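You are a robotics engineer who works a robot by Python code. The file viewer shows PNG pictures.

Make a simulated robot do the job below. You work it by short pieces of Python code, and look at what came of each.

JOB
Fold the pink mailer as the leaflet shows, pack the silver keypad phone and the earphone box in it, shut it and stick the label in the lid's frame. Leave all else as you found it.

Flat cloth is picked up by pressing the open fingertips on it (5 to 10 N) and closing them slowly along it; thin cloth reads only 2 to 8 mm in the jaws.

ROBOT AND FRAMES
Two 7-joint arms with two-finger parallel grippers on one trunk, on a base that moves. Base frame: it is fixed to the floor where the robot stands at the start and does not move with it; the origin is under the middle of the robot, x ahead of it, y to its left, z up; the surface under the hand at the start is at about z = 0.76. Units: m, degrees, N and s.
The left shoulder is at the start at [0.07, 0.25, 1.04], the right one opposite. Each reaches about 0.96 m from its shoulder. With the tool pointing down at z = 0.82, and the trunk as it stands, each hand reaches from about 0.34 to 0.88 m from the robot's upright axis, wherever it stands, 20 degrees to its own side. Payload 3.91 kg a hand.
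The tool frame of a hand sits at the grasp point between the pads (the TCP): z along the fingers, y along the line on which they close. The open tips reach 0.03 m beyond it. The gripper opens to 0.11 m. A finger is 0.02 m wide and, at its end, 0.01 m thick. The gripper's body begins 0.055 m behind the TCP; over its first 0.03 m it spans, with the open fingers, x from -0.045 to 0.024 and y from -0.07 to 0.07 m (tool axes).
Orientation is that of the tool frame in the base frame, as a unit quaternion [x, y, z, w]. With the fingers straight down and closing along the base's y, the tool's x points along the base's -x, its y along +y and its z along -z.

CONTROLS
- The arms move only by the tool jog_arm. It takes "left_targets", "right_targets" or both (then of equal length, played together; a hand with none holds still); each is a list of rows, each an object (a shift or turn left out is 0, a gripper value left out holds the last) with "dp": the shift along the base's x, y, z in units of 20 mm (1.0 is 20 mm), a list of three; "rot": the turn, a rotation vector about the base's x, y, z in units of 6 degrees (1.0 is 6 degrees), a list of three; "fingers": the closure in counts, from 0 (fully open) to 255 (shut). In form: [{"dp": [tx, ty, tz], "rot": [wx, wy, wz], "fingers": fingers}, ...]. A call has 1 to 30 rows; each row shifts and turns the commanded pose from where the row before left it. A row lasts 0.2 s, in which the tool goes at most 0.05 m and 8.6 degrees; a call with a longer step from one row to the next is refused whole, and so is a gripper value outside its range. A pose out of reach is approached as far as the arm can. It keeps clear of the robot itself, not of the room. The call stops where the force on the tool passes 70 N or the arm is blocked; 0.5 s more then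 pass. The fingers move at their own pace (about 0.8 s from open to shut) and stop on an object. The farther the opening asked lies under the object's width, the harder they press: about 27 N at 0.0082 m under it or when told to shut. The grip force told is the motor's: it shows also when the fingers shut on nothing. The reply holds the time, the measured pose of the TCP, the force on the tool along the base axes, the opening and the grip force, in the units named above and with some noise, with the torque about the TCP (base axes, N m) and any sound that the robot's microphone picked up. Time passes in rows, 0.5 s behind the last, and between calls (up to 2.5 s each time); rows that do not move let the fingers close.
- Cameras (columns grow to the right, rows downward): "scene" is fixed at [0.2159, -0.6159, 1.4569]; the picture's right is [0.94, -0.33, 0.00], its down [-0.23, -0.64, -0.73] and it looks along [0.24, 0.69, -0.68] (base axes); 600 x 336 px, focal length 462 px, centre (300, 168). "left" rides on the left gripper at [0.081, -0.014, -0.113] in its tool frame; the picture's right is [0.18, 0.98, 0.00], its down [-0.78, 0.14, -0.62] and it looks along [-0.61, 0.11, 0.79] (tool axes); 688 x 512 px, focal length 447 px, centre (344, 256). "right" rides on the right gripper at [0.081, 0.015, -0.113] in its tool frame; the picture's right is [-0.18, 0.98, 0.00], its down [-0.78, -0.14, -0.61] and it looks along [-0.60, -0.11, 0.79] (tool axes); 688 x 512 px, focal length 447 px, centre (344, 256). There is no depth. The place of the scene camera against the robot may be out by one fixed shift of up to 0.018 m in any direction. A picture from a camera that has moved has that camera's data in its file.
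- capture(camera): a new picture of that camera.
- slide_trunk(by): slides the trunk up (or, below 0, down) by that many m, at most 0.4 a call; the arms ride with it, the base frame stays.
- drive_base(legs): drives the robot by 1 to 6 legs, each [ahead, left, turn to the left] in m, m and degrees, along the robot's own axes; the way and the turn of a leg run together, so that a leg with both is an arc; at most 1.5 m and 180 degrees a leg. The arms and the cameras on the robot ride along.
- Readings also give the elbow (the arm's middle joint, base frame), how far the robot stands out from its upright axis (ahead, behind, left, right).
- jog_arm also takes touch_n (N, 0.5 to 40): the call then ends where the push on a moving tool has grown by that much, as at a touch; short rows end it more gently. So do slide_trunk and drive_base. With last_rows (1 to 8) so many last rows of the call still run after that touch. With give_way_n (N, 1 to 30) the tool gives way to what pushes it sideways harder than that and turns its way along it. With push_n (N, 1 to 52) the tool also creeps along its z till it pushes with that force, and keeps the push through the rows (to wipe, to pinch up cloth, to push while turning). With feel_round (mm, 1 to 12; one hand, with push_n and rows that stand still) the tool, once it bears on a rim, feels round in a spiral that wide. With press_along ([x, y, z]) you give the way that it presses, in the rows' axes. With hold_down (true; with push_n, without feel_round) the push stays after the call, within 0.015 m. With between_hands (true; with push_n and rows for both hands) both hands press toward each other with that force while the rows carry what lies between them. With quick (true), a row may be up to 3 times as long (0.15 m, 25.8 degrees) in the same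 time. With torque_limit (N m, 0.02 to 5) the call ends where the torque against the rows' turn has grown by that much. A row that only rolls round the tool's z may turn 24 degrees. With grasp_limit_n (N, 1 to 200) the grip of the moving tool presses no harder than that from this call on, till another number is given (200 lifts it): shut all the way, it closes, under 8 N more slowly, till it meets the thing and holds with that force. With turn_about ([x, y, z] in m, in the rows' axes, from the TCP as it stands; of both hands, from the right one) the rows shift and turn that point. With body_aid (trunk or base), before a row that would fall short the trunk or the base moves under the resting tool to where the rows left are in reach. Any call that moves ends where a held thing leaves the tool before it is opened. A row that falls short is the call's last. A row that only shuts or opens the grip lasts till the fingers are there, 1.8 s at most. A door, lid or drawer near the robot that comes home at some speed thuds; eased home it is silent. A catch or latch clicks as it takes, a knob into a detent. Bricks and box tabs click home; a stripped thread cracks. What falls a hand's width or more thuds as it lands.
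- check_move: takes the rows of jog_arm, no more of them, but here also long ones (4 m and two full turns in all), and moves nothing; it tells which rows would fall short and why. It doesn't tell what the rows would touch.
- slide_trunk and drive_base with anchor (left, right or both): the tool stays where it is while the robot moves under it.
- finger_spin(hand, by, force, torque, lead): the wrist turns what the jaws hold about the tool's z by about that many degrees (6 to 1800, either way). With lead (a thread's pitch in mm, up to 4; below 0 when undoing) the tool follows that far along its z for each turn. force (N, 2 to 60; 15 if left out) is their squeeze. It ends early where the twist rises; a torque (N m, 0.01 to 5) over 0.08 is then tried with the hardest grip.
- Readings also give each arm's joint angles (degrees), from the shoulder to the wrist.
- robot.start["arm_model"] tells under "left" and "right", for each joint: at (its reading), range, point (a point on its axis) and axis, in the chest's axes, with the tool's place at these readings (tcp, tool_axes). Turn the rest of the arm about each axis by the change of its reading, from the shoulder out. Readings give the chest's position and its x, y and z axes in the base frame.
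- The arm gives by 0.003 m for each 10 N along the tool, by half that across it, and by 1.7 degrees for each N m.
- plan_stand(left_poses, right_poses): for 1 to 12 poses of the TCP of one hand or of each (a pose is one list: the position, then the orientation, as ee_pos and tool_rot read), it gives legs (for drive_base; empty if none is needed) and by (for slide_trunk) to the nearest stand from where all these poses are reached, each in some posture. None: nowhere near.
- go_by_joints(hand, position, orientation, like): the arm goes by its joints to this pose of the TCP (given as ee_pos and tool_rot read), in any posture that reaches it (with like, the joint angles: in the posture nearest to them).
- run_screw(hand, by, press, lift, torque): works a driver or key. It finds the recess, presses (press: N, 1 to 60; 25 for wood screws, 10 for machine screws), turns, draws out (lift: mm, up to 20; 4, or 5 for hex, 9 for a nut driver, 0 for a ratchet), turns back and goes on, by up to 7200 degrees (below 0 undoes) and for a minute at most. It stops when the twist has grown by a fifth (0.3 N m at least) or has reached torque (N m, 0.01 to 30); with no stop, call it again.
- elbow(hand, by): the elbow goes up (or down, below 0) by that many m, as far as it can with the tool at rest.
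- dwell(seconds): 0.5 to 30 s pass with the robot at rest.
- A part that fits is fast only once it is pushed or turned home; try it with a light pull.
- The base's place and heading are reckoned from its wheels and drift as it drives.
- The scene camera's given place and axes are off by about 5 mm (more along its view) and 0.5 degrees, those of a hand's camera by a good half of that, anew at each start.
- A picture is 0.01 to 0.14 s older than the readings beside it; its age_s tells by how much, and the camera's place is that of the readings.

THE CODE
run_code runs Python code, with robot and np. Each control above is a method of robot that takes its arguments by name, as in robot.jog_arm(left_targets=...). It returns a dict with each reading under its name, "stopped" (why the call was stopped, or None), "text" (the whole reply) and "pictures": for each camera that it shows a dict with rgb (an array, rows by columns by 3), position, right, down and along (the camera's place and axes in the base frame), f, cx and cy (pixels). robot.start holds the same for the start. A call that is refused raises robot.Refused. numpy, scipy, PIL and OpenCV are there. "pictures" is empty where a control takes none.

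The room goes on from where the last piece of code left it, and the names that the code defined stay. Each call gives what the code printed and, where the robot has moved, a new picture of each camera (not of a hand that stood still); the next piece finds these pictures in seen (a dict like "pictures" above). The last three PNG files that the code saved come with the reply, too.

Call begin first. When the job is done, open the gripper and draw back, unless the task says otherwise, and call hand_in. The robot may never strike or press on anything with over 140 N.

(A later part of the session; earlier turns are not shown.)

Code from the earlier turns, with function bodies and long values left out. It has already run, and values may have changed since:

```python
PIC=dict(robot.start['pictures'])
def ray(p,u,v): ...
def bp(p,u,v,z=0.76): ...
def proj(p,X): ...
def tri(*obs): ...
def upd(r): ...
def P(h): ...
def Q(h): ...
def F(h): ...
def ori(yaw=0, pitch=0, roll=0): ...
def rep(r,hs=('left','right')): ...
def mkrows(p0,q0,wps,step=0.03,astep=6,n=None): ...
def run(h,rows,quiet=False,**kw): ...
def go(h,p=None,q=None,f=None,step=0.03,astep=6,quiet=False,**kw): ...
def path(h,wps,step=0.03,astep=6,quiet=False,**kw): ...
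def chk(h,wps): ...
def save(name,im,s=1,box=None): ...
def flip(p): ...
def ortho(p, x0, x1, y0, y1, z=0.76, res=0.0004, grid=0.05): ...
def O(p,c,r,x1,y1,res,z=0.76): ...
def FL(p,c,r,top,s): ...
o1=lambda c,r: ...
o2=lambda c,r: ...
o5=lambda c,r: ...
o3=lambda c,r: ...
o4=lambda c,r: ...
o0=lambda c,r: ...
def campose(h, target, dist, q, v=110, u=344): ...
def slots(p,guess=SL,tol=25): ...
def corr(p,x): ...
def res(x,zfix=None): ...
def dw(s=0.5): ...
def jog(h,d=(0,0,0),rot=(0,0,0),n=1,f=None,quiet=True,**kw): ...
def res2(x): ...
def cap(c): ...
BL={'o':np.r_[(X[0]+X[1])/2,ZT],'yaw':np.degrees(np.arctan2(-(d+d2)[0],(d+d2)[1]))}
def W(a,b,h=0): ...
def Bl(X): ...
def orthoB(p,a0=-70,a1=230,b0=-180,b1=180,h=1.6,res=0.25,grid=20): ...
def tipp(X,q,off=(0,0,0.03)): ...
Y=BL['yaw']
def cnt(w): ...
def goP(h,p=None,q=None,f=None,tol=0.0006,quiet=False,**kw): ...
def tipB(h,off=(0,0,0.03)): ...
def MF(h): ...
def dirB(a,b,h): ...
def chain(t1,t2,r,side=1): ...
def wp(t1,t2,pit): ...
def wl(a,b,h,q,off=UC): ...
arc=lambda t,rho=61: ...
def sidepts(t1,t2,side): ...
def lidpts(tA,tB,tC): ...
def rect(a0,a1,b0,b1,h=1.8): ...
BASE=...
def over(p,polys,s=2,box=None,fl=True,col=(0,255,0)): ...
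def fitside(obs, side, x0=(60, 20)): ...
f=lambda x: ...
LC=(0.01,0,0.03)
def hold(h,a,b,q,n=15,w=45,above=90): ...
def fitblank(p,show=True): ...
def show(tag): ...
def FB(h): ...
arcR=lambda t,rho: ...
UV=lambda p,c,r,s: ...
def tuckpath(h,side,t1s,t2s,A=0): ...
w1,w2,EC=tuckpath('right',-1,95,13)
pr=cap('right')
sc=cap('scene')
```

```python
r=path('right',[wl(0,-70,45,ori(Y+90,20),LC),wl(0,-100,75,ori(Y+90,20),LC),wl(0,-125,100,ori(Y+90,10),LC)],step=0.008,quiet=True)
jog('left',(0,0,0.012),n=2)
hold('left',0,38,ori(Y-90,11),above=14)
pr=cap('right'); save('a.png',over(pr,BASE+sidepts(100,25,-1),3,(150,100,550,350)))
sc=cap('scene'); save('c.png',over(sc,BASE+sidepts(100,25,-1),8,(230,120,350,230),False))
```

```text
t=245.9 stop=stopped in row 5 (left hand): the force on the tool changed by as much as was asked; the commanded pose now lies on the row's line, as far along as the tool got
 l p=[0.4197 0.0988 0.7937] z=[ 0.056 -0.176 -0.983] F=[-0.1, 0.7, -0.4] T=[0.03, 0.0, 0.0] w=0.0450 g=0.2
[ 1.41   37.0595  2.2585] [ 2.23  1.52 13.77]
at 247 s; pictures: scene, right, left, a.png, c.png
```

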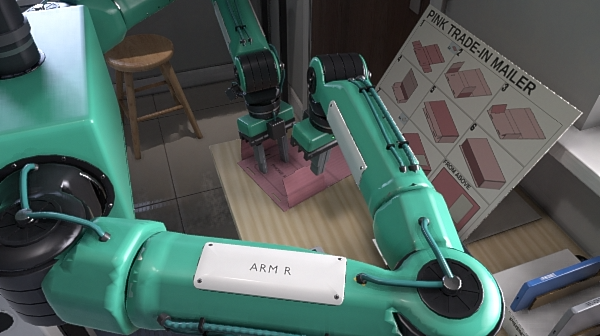

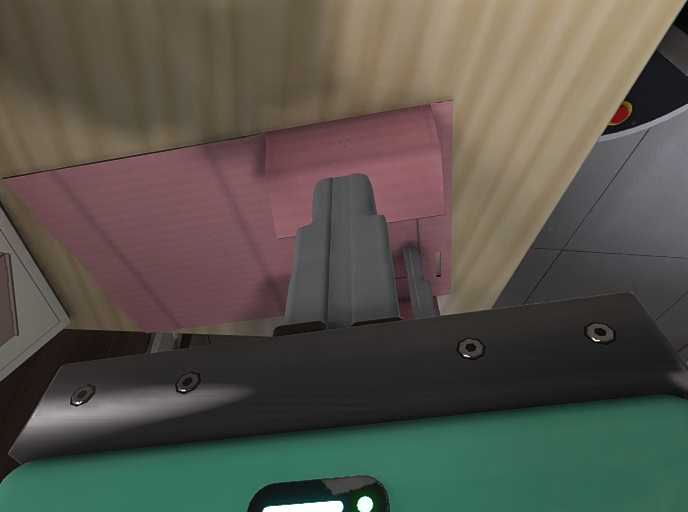

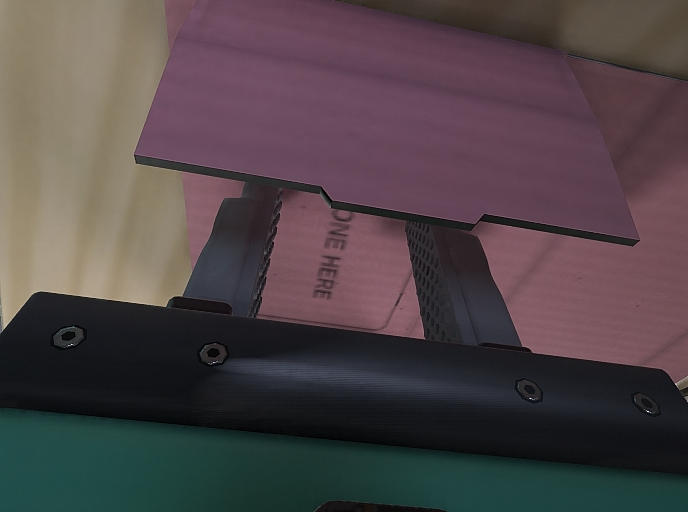

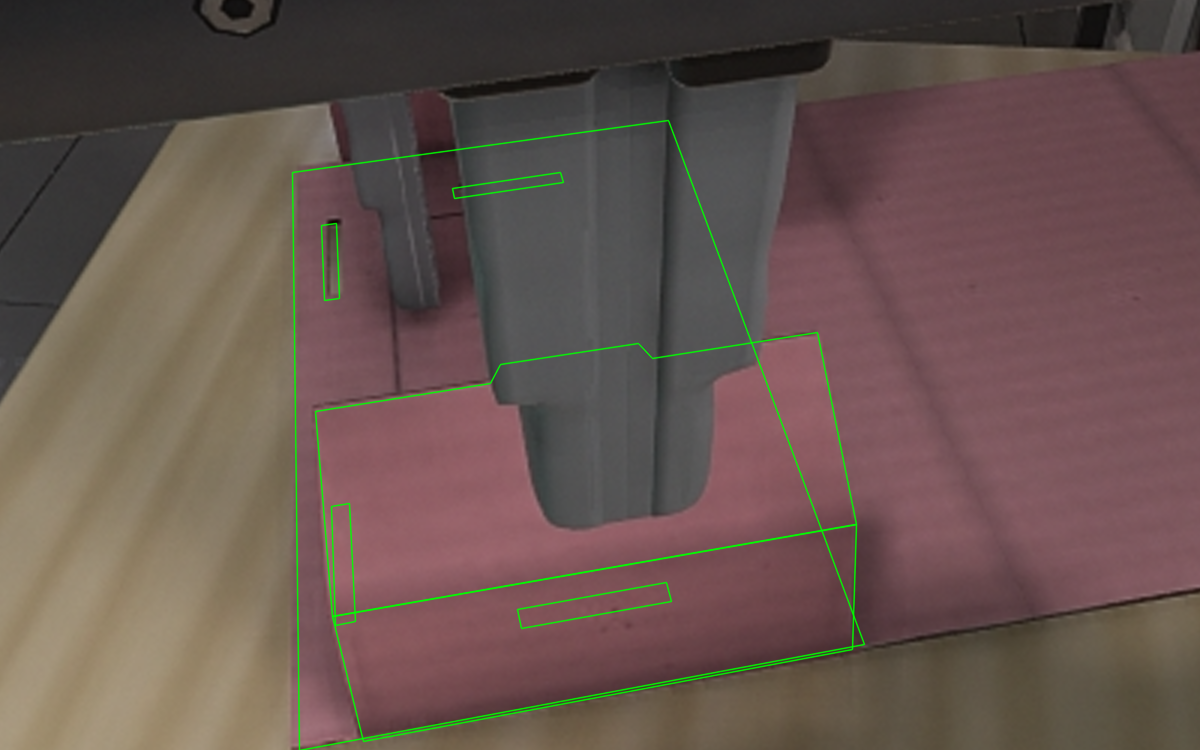

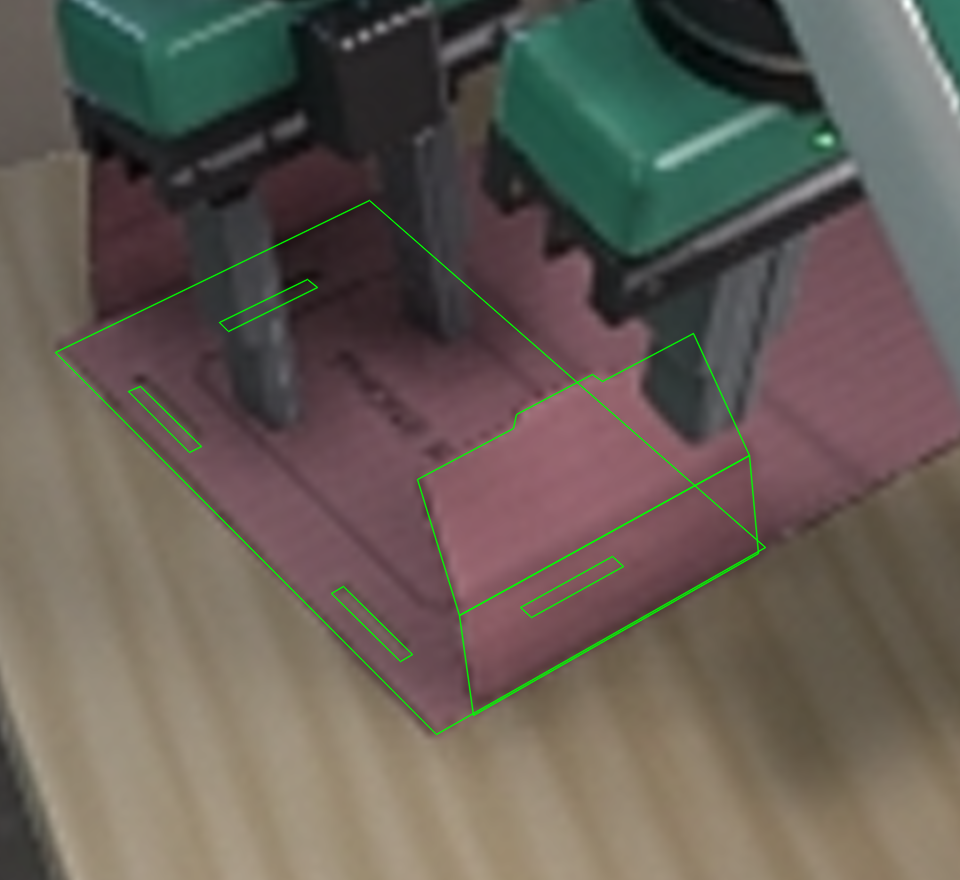

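```python
RC=(0.01,0,0.0245)
def roof(side,seq,A=0):
    out=[]
    for t1,t2,pit in seq:
        b,hh=chain(t1,t2,38.5,side); out.append(wl(A,b,hh,ori(BL['yaw']-90*side,pit),RC))
    return out
wr=roof(-1,[(100,25,48),(102,35,47),(104,45,45),(105,55,42),(105,65,40),(105,75,37),(104,85,35),(102,95,32),(99,107,30),(95,118,27),(90,128,25)])
q48=wr[0][1]
pre=wl(0,-56,70,q48,RC)
for w in wr: print(np.round(Bl(w[0]+w[1].apply(LC)),1),np.round(Bl(w[0]+w[1].apply([0.081,0.015,-0.113])),1))
chk('right',[wl(0,-65,90,q48,RC),pre]+wr)
go('right',*wl(0,-65,90,q48,RC),quiet=True); goP('right',*pre)
r=path('right',wr[:5],step=0.003,astep=2,touch_n=7); dw(); print(tipB('right',RC),FB('right'))
pr=cap('right'); save('a.png',over(pr,BASE+sidepts(105,65,-1),3,(100,30,600,330)))
sc=cap('scene'); save('c.png',over(sc,BASE+sidepts(105,65,-1),8,(250,140,350,230),False))
```

```text
[ -0.  -56.8  60.4] [ -15.  -210.6  103.3]
[ -0.  -49.7  54.8] [ -15.  -202.7  100.4]
[  0.  -43.9  48. ] [ -15.  -195.2   98.9]
[ -0.  -40.4  41. ] [ -15.  -188.8   99.8]
[  0.  -38.8  34.4] [ -15.  -185.1   98.3]
[ -0.  -38.4  27.5] [ -15.  -181.2   99. ]
[ -0.  -39.6  21.5] [ -15.  -179.8   97.9]
[  0.  -42.1  16.4] [ -15.  -178.1  100. ]
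[  0.  -46.1  11. ] [ -15.  -179.1   99.3]
[  0.  -50.9   7. ] [ -15.  -179.1  102.2]
[  0.  -55.8   4.3] [ -15.  -180.6  103.9]
every row is in reach
t=252.6 stop=None
 r p=[0.4486 0.0013 0.8526] z=[-0.225  0.71  -0.667] F=[-0.3, -0.1, -0.1] T=[-0.01, -0.01, -0.03] w=0.0004 g=21.5
   err mm [-0.4 -1.4 -0.8] tipB [ -0.7 -46.4  73. ]
t=256.3 stop=None
 r p=[0.4443 0.0193 0.8252] z=[-0.201  0.61  -0.767] F=[0.0, 0.3, 1.1] T=[0.01, -0.01, 0.02] w=0.0004 g=21.0
[  0.5329 -42.235   40.4962] [-0.2615 -0.3573 -0.01  ]
at 257 s; pictures: scene, right, a.png, c.png
```

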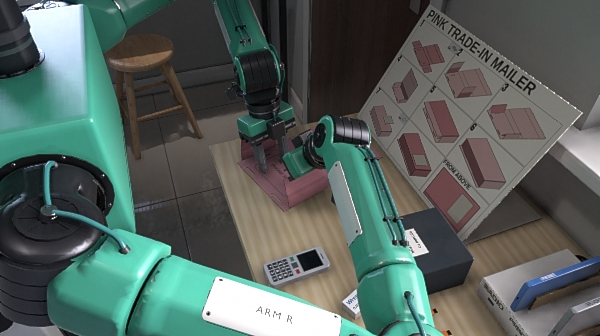

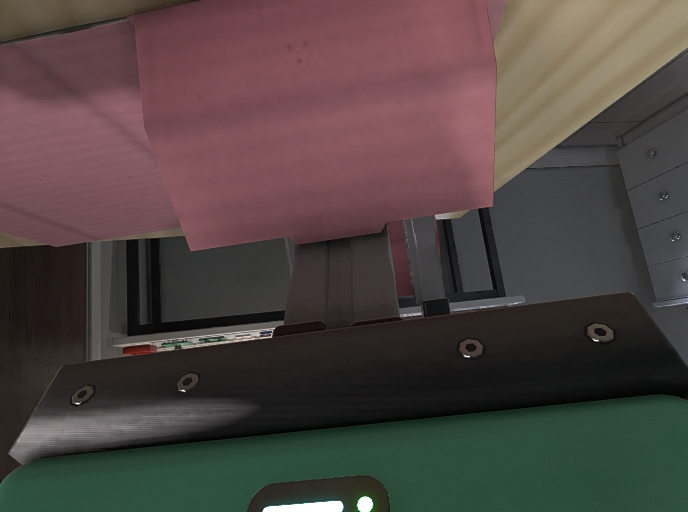

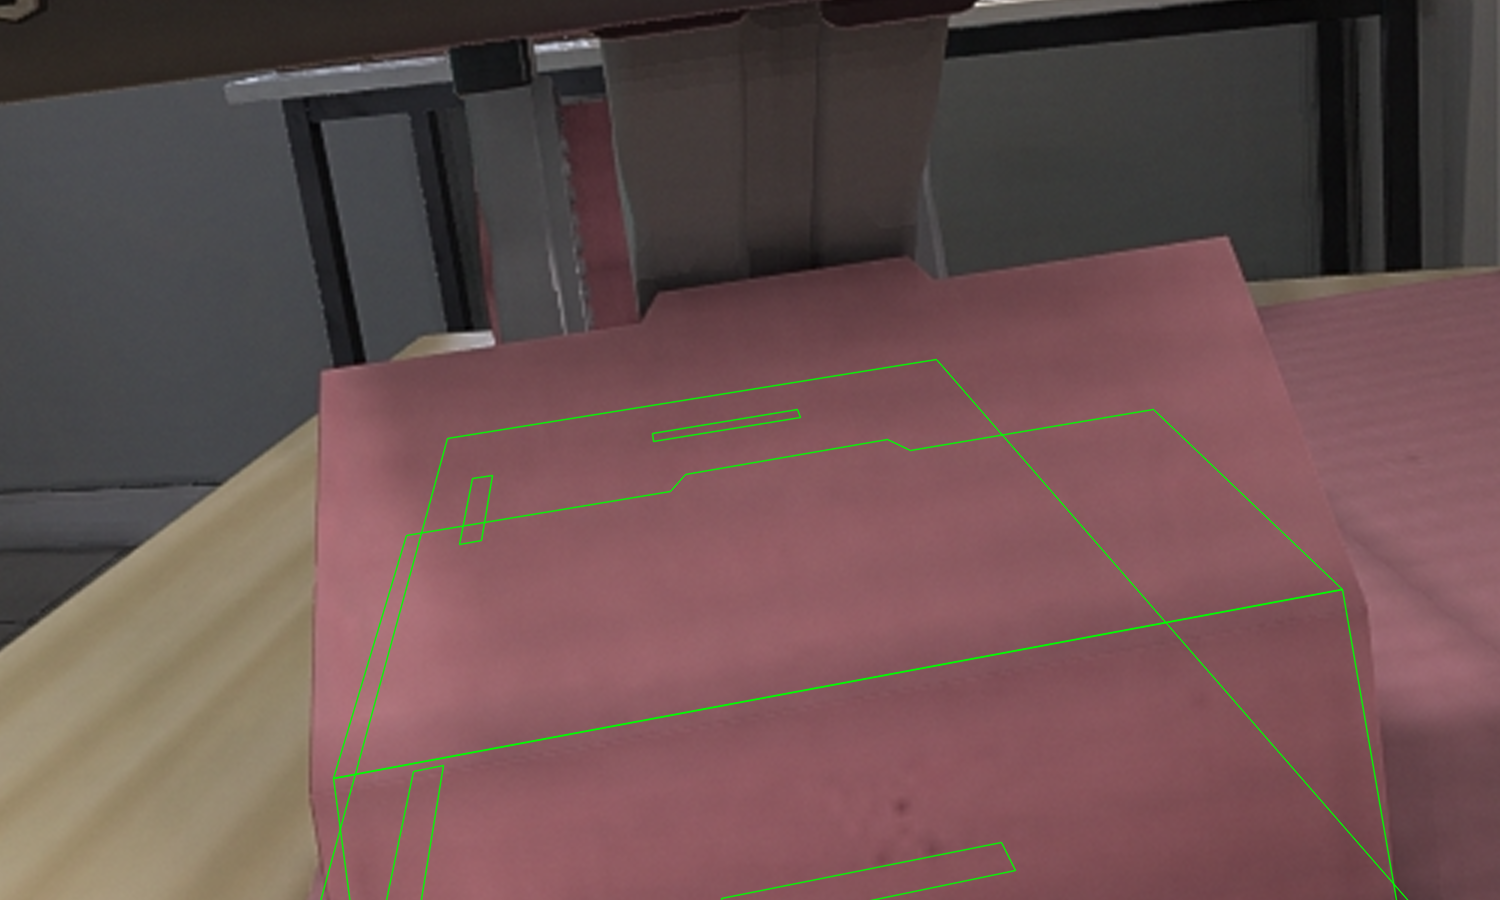

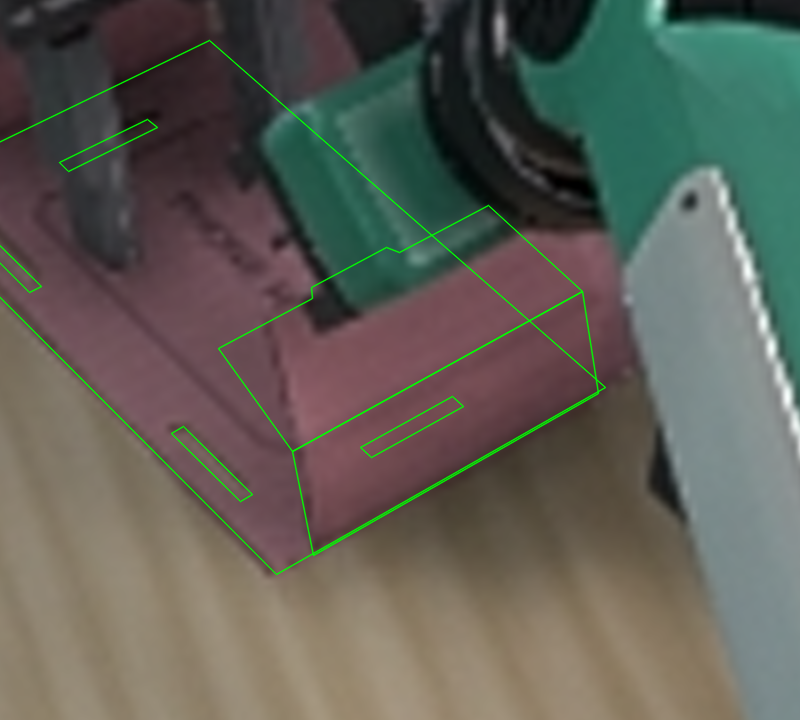

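```python
q52=ori(Y+90,52)
path('right',[wl(0,-38,55,ori(Y+90,44),RC),wl(0,-56,73,q52,RC)],step=0.006,quiet=True); dw()
pr=cap('right'); save('b.png',over(pr,BASE+sidepts(100,25,-1),2,(100,30,600,330)))
wr=roof(-1,[(100,25,52),(93,38,52),(88,50,52),(93,56,49),(99,62,45),(102,70,41),(103,78,38),(103,86,35),(102,95,32),(99,107,30),(95,118,27),(90,128,25)])
r=path('right',wr[:3],step=0.002,astep=2); dw(); print(tipB('right',RC),FB('right'))
pr=cap('right'); save('a.png',over(pr,BASE+sidepts(88,50,-1),2,(100,30,600,330)))
r=path('right',wr[3:5],step=0.002,astep=2); dw(); print(tipB('right',RC),FB('right'))
pr=cap('right'); save('c.png',over(pr,BASE+sidepts(99,62,-1),2,(100,30,600,330)))
```

```text
t=261.3 stop=None
 r p=[ 0.4512 -0.0018  0.8445] z=[-0.24   0.757 -0.608] F=[-0.6, -0.2, 2.3] T=[0.01, 0.0, 0.02] w=0.0004 g=21.4
[  0.8435 -59.2833  61.9459] [-0.759   0.8102  1.88  ]
t=264.7 stop=None
 r p=[0.4467 0.0113 0.8274] z=[-0.217  0.67  -0.71 ] F=[-0.9, 1.3, 2.4] T=[0.0, 0.05, -0.03] w=0.0004 g=21.3
[  0.4654 -48.7038  43.3684] [-0.7872  1.0502  2.11  ]
at 265 s; pictures: scene, right, b.png, a.png, c.png
```

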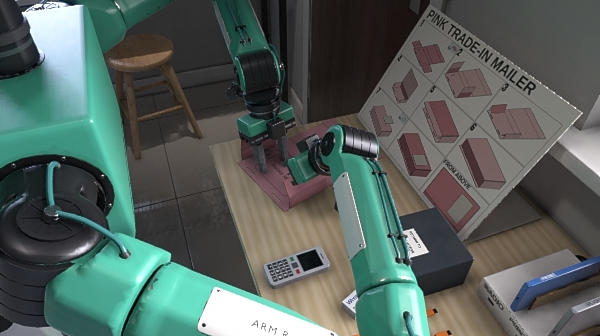

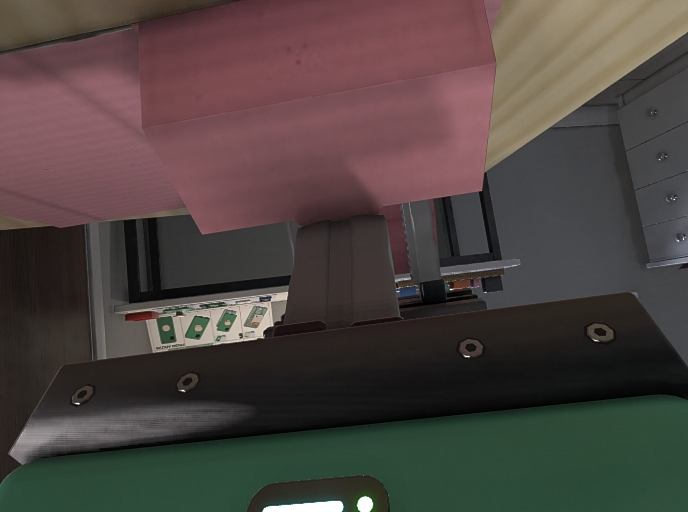

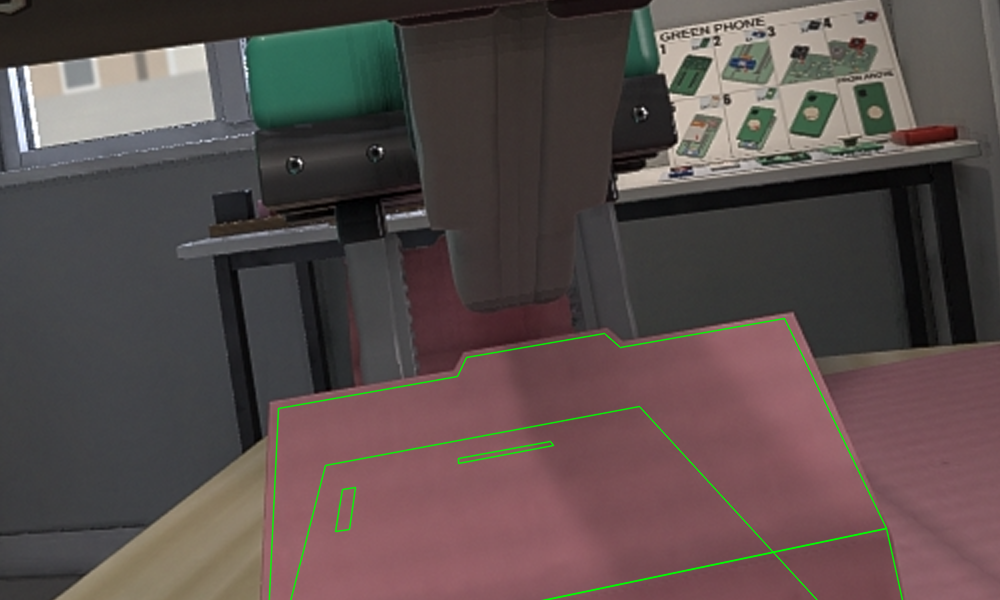

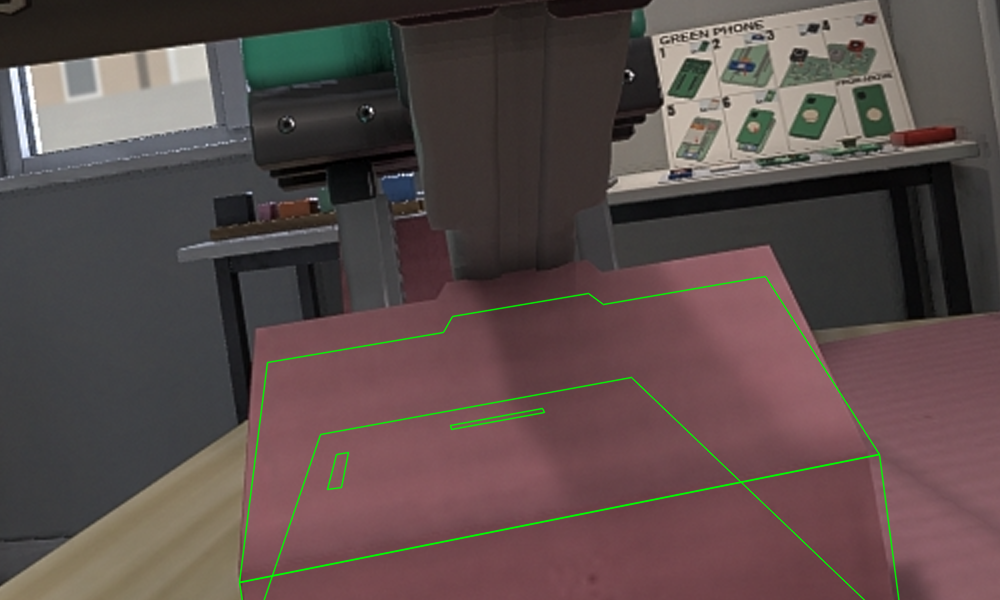

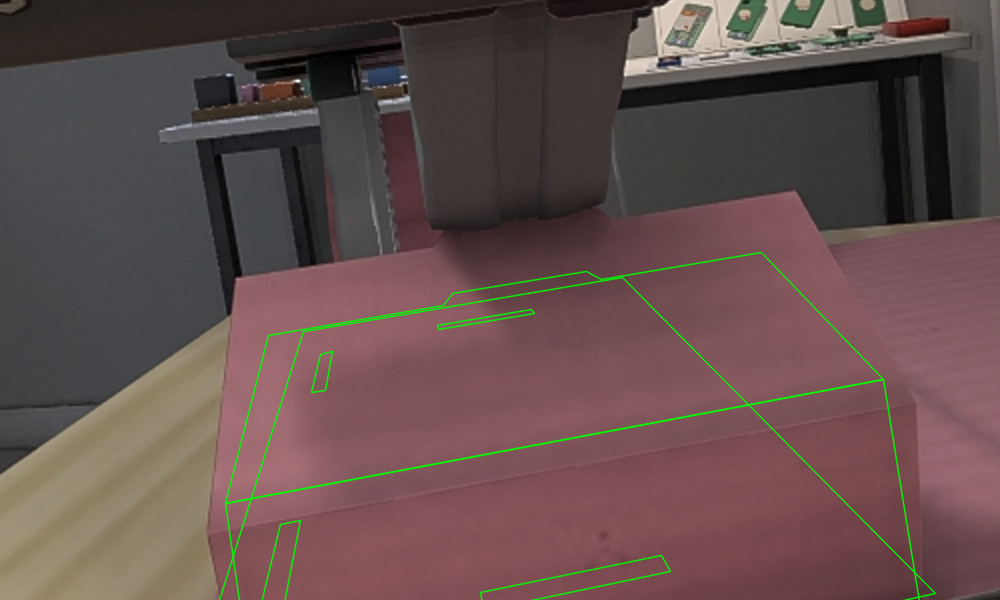

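```python
def UVb(p,c,r,s,box): return (box[2]-c/s,box[3]-r/s)
bx=(100,30,600,330); pr=PIC['right']
x,e=fitside([(pr,n,*UVb(pr,c,r,2,bx)) for n,c,r in (('en',235,278),('ef',795,191),('c2n',208,534),('c2f',916,402))],-1,(88,60)); print(x,e)
def toolpt(h,side,t1,t2,r=38.5):
    b,hh=chain(t1,t2,r,side); return Q(h).inv().apply(W(tipB(h)[0],b,hh)-P(h))
tp=toolpt('right',-1,*x); print(tp)
RC=(tp[0],0,tp[2])
wr=roof(-1,[(92,68,43),(95,78,40),(96,88,37),(95,98,35),(91,108,33)])
for w in wr: print(np.round(Bl(w[0]+w[1].apply(LC)),1))
r=path('right',wr,step=0.002,astep=2,touch_n=6); dw(); print(tipB('right',RC),FB('right'))
pr=cap('right'); save('c.png',over(pr,BASE+sidepts(91,108,-1),2,(100,30,600,330)))
sc=cap('scene'); save('a.png',over(sc,BASE+sidepts(91,108,-1),8,(250,140,350,230),False))
```

```text
[84.4179 49.3274] [-1.1779 -0.7507 -1.26    0.6557 -3.0418 -0.5808 -0.2589  0.7741]
[0.0094 0.0001 0.0008]
[ -0.  -31.7  24.3]
[  0.  -29.2  14.8]
[  0.  -29.6   6.4]
[  0.  -31.9  -0.1]
[ -0.  -36.1  -4.4]
t=271.0 stop=stopped in row 26 (right hand): the force on the tool changed by as much as was asked; the commanded pose now lies on the row's line, as far along as the tool got
 r p=[0.4415 0.0279 0.7928] z=[-0.177  0.541 -0.822] F=[0.4, 0.8, 2.3] T=[0.01, -0.04, -0.03] w=0.0004 g=21.3
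[  0.4907 -48.4088  27.2481] [0.9781 0.4637 2.38  ]
at 271 s; pictures: scene, right, c.png, a.png
```

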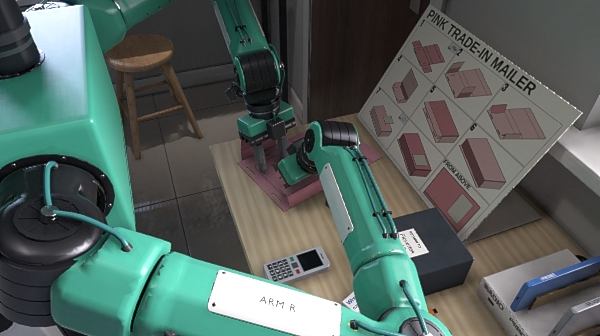

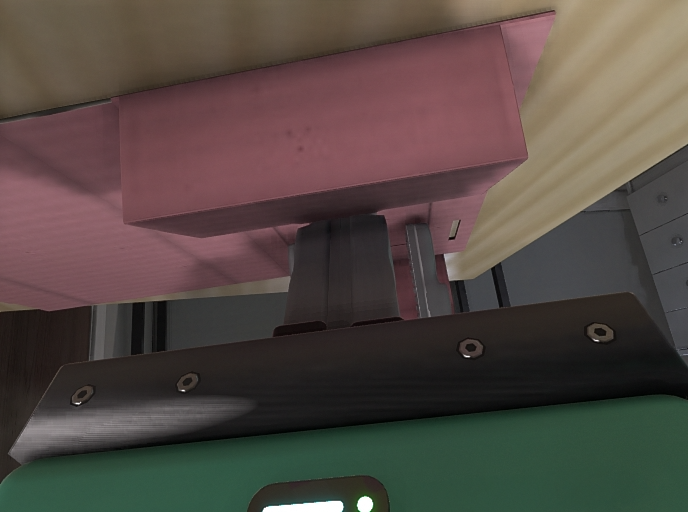

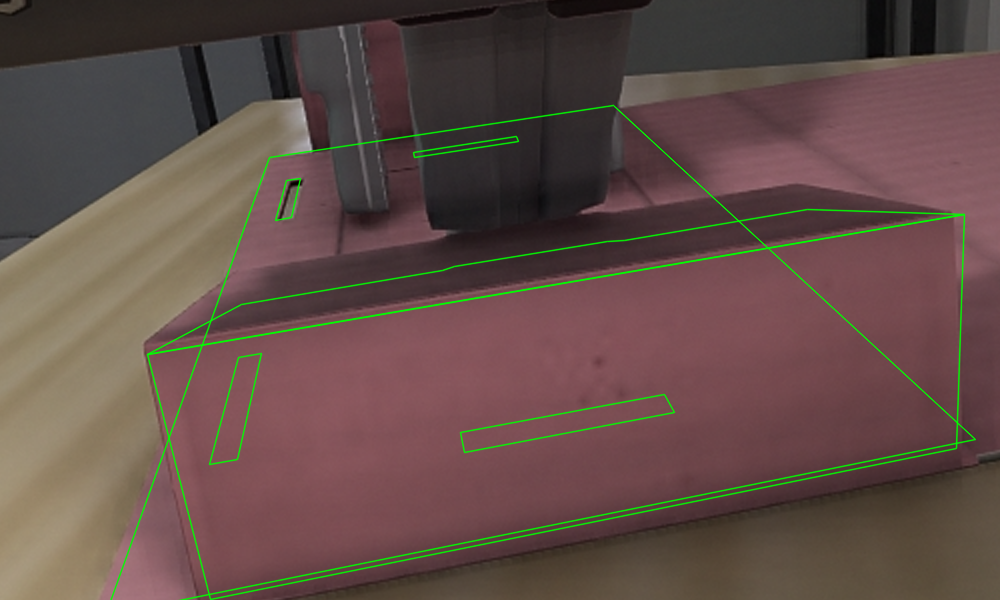

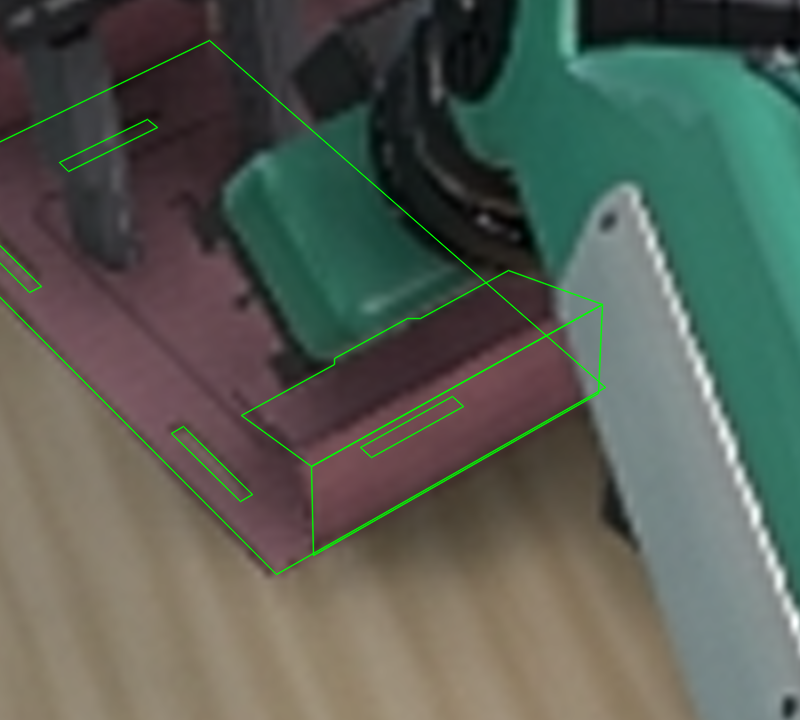

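```python
print(tipB('right',LC))
r=path('right',[wl(0,-33,4.5,ori(Y+90,38),LC),wl(0,-37,4.5,ori(Y+90,43),LC),wl(0,-42,4.5,ori(Y+90,45),LC)],step=0.002,astep=1.5,touch_n=6); dw(); print(tipB('right',LC),tipB('right',RC),FB('right'))
pr=cap('right'); save('c.png',over(pr,BASE+sidepts(70,122,-1),2,(50,0,650,330)))
sc=cap('scene'); save('a.png',over(sc,BASE+sidepts(70,122,-1),8,(250,140,350,230),False))
pl=cap('left'); save('b.png',over(pl,BASE+sidepts(70,122,-1),3,(200,200,500,380)))
```

```text
[  0.3779 -32.2832   2.8396]
t=274.1 stop=None
 r p=[0.443  0.0136 0.7922] z=[-0.213  0.674 -0.707] F=[0.2, 0.6, 0.0] T=[0.0, -0.03, -0.01] w=0.0004 g=21.3
[ -2.2517 -40.8797   4.3117] [ -2.3316 -61.112   25.4415] [-0.1716  0.6115  0.01  ]
at 275 s; pictures: scene, right, c.png, a.png, b.png
```

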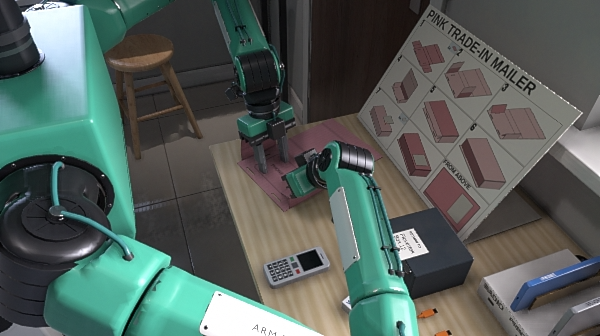

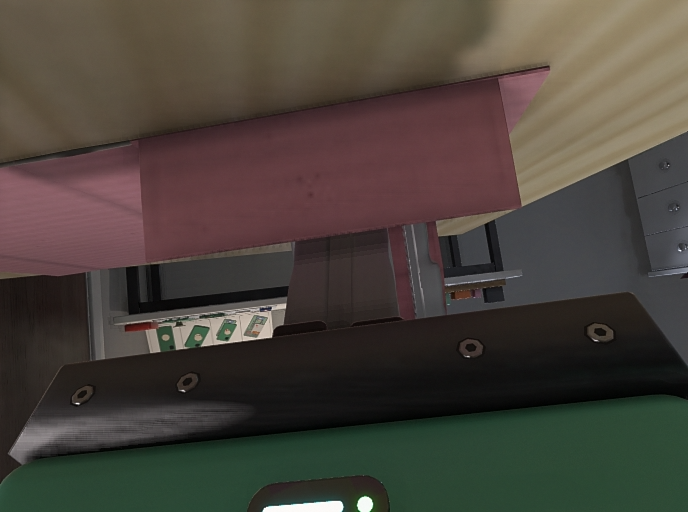

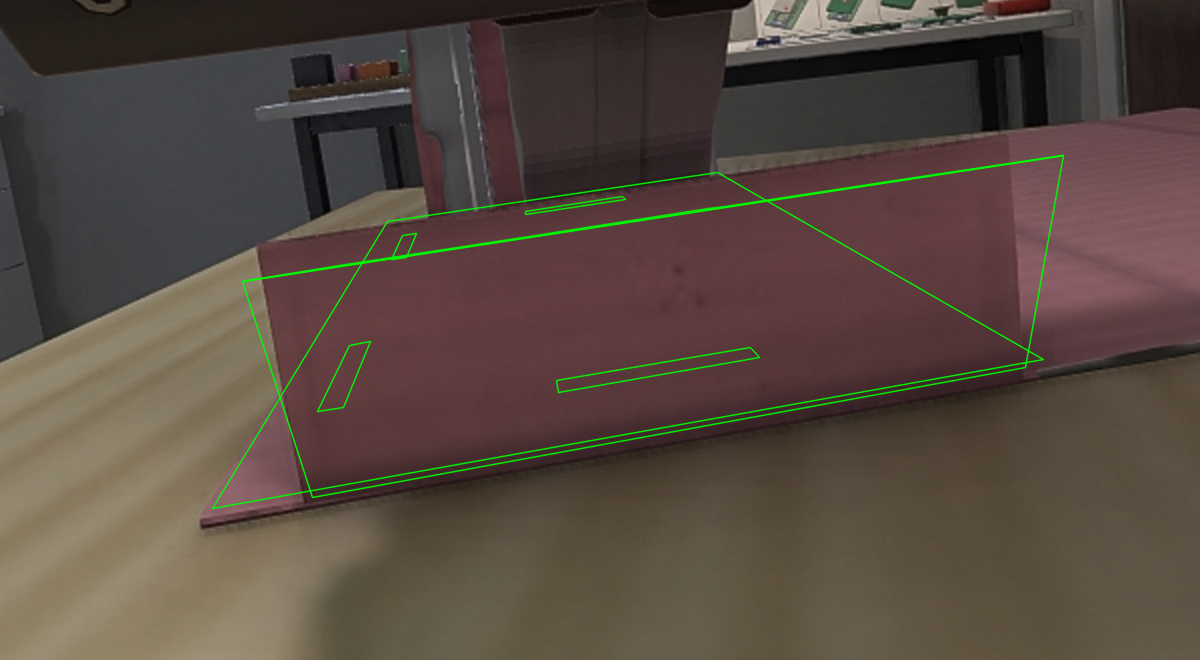

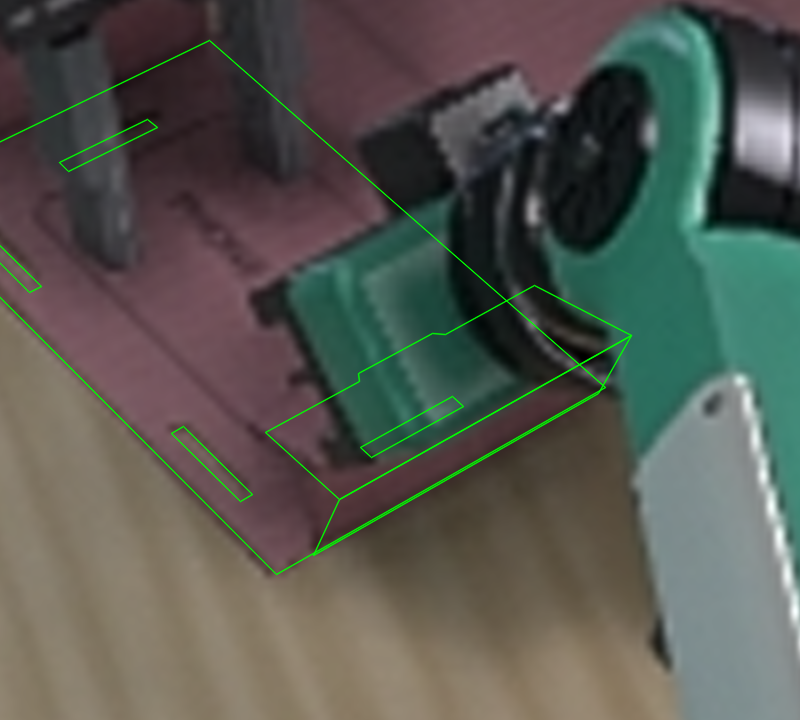

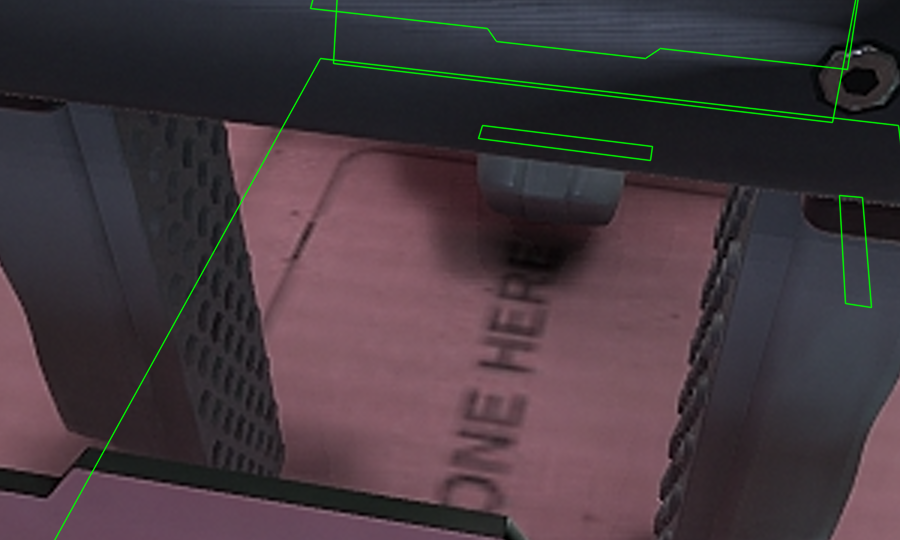

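```python
r=path('right',[wl(0,-49,5,ori(Y+90,41),LC),wl(0,-56,5.5,ori(Y+90,33),LC),wl(0,-62,6,ori(Y+90,25),LC),wl(0,-65,6.5,ori(Y+90,20),LC)],step=0.002,astep=1.5,touch_n=6); dw(); print(tipB('right',LC),FB('right'))
pr=cap('right'); save('c.png',over(pr,BASE+sidepts(92,143,-1),2,(50,0,650,330)))
sc=cap('scene'); save('a.png',over(sc,BASE+sidepts(92,143,-1),8,(250,140,350,230),False))
pl=cap('left'); save('b.png',over(pl,BASE,3,(200,200,500,380)))
```

```text
t=279.6 stop=None
 r p=[0.4493 0.0054 0.7978] z=[-0.1    0.32  -0.942] F=[-0.6, 0.4, 0.4] T=[0.01, 0.02, 0.01] w=0.0004 g=21.5
[  1.3817 -64.3905   6.5857] [-0.0024  1.0088  0.81  ]
at 280 s; pictures: scene, right, c.png, a.png, b.png
```

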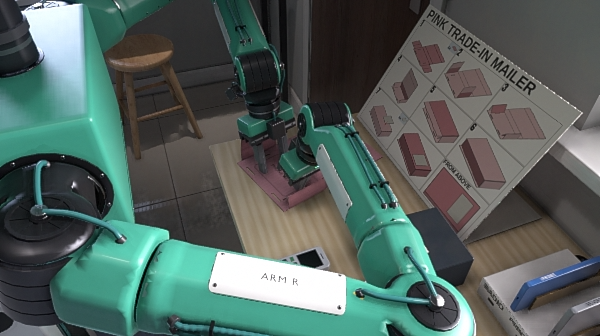

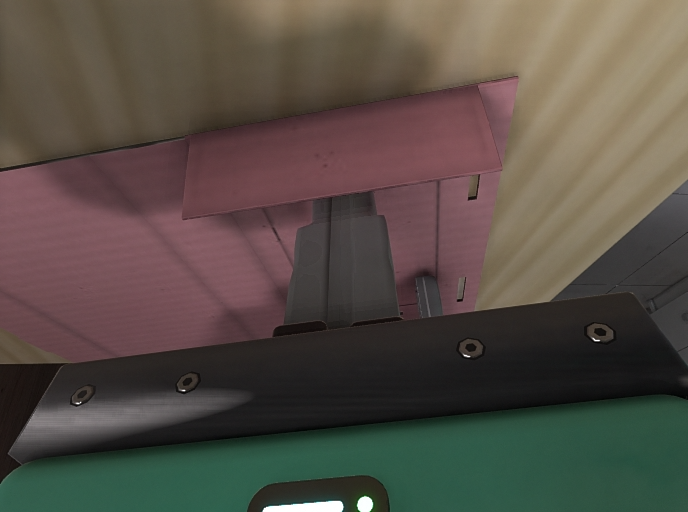

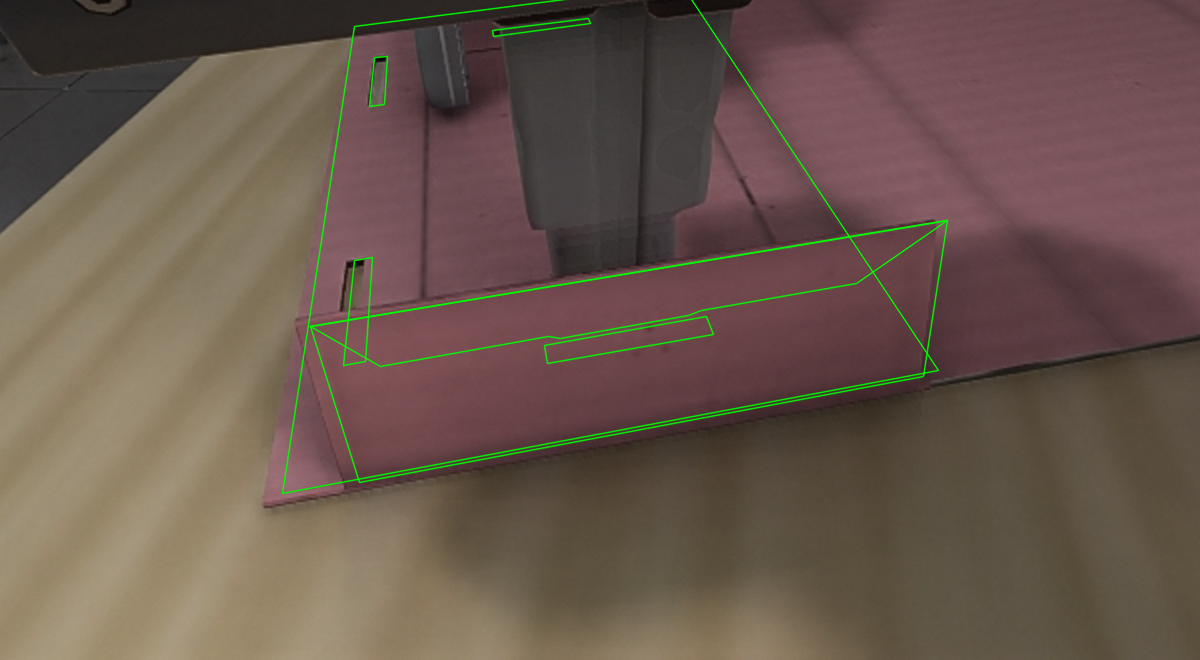

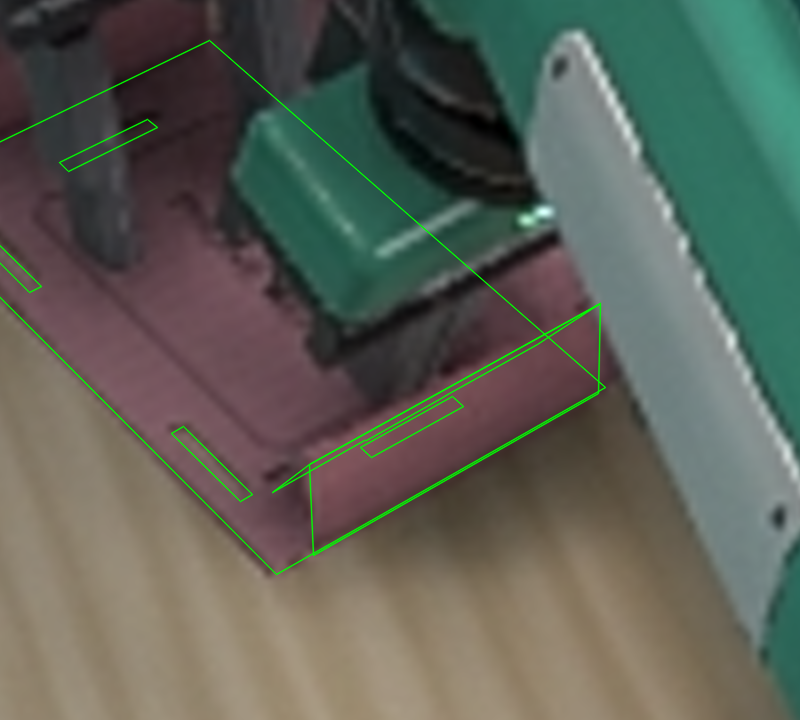

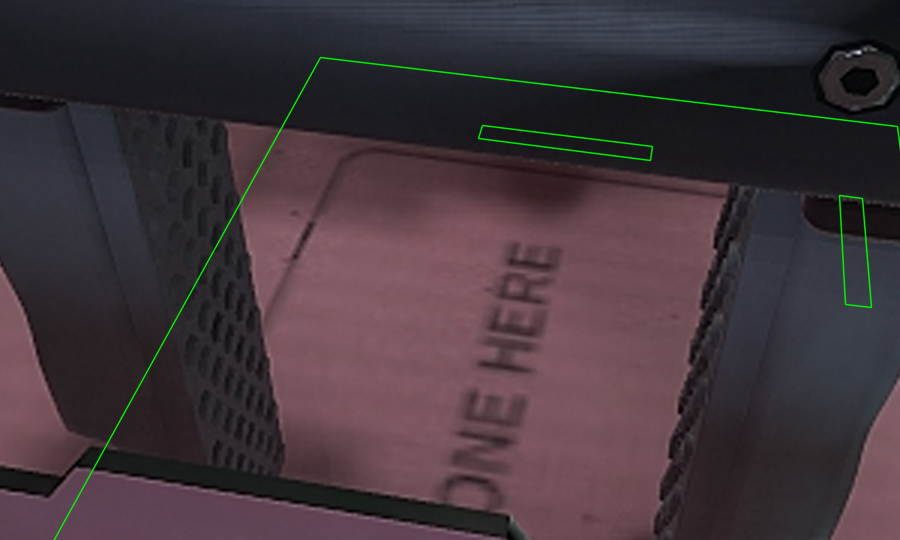

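```python
def snd(r): return [l for l in r['text'].split('\n') if not any(l.startswith(k) for k in ('t:','left','right','trunk','robot x','stands','chest'))]
for i in range(7):
    r=jog('right',dirB(0,-0.0012,-0.0001),n=2); s=snd(r); r=dw(0.5); s+=snd(r); print(tipB('right',LC),FB('right'),s)
    if s or FB('right')[1]>4: break
pr=cap('right'); save('c.png',over(pr,BASE+sidepts(90,149,-1),2,(50,0,650,330)))
```

```text
[  0.5395 -65.3808   5.5857] [0.0674 1.2595 0.93  ] []
[ -0.2749 -67.3114   4.8838] [-0.2532  0.5536  0.88  ] []
[  0.1079 -69.0227   5.1857] [-0.1309  0.6404  0.5   ] []
[  1.313  -69.0463   5.287 ] [-0.1657  2.5312  1.63  ] ['heard: click']
at 285 s; pictures: scene, right, c.png
```

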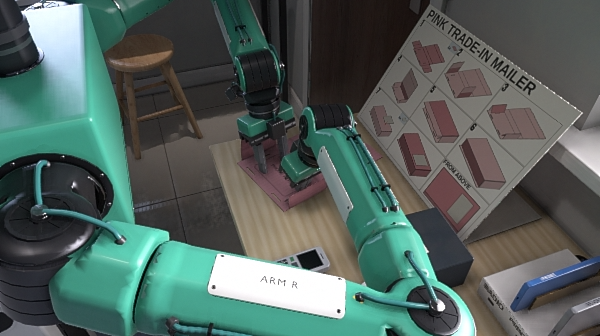

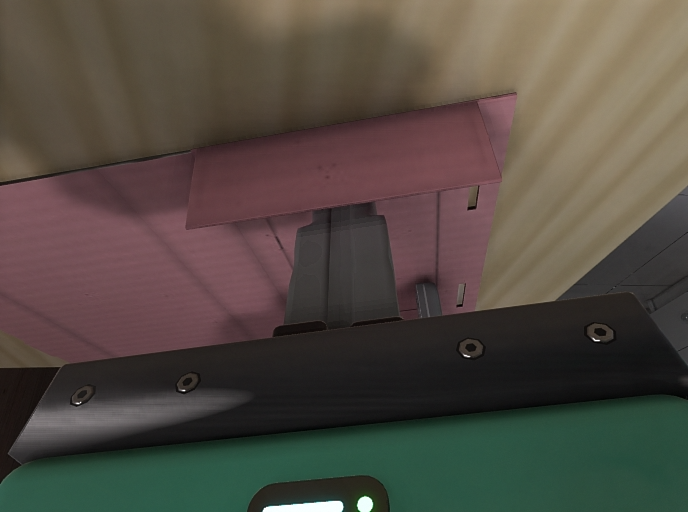

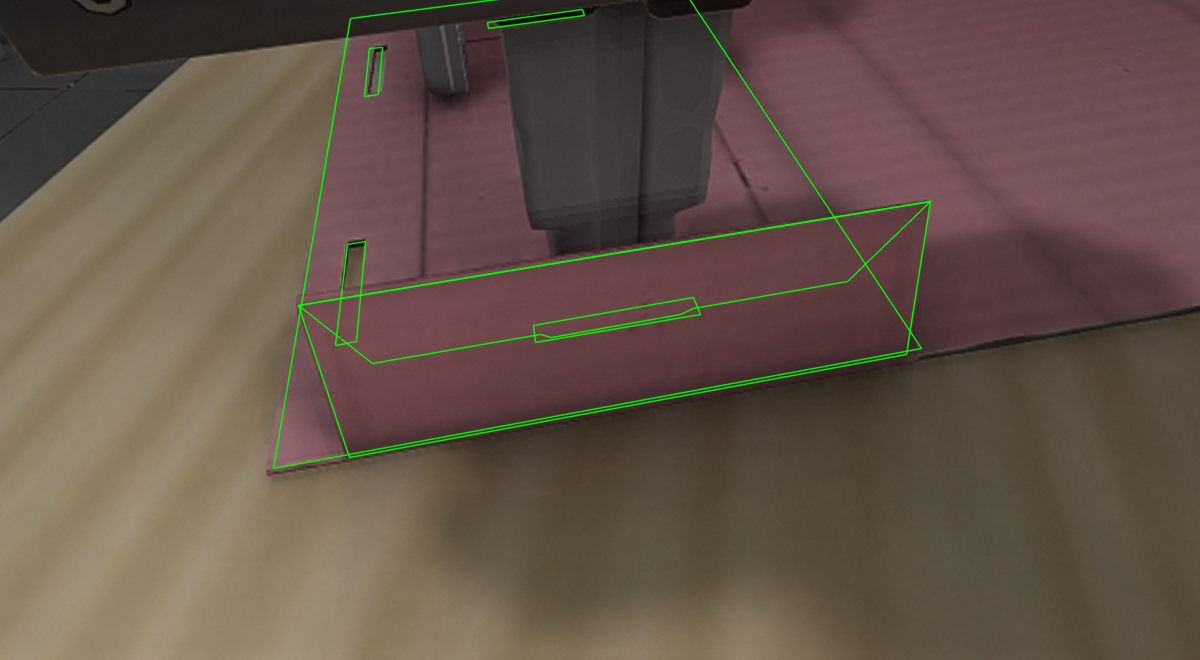

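```python
path('right',[wl(0,-58,8,ori(Y+90,20),LC),wl(0,-56,50,ori(Y+90,15),LC)],step=0.005,quiet=True)
go('right',*wl(0,-80,80,ori(Y+90,12),LC),quiet=True)
jog('left',(0,0,0.09),n=5)
go('left',*wl(0,0,60,ori(Y-90,12),LC),quiet=True) if False else None
sc=cap('scene'); save('a.png',over(sc,BASE+sidepts(90,149,-1),8,(230,120,350,230),False))
go('left',*wl(0,125,100,ori(Y-90,15),LC),f=255,quiet=True)
hold('right',0,-36,ori(Y+90,12),above=60)
pr=cap('right'); save('b.png',flip(pr),1.5)
pl=cap('left'); save('c.png',over(pl,BASE+sidepts(92,3,1),2,(100,80,600,350)))
```

```text
t=295.7 stop=stopped in row 6 (right hand): the force on the tool changed by as much as was asked; the commanded pose now lies on the row's line, as far along as the tool got
 r p=[0.4403 0.0364 0.7945] z=[-0.067  0.204 -0.977] F=[0.3, 0.0, 0.1] T=[-0.01, 0.01, -0.01] w=0.0451 g=0.0
[  1.5441 -36.5366   1.6562] [ 0.28 -1.17 13.91]
at 297 s; pictures: scene, right, left, a.png, b.png, c.png
```

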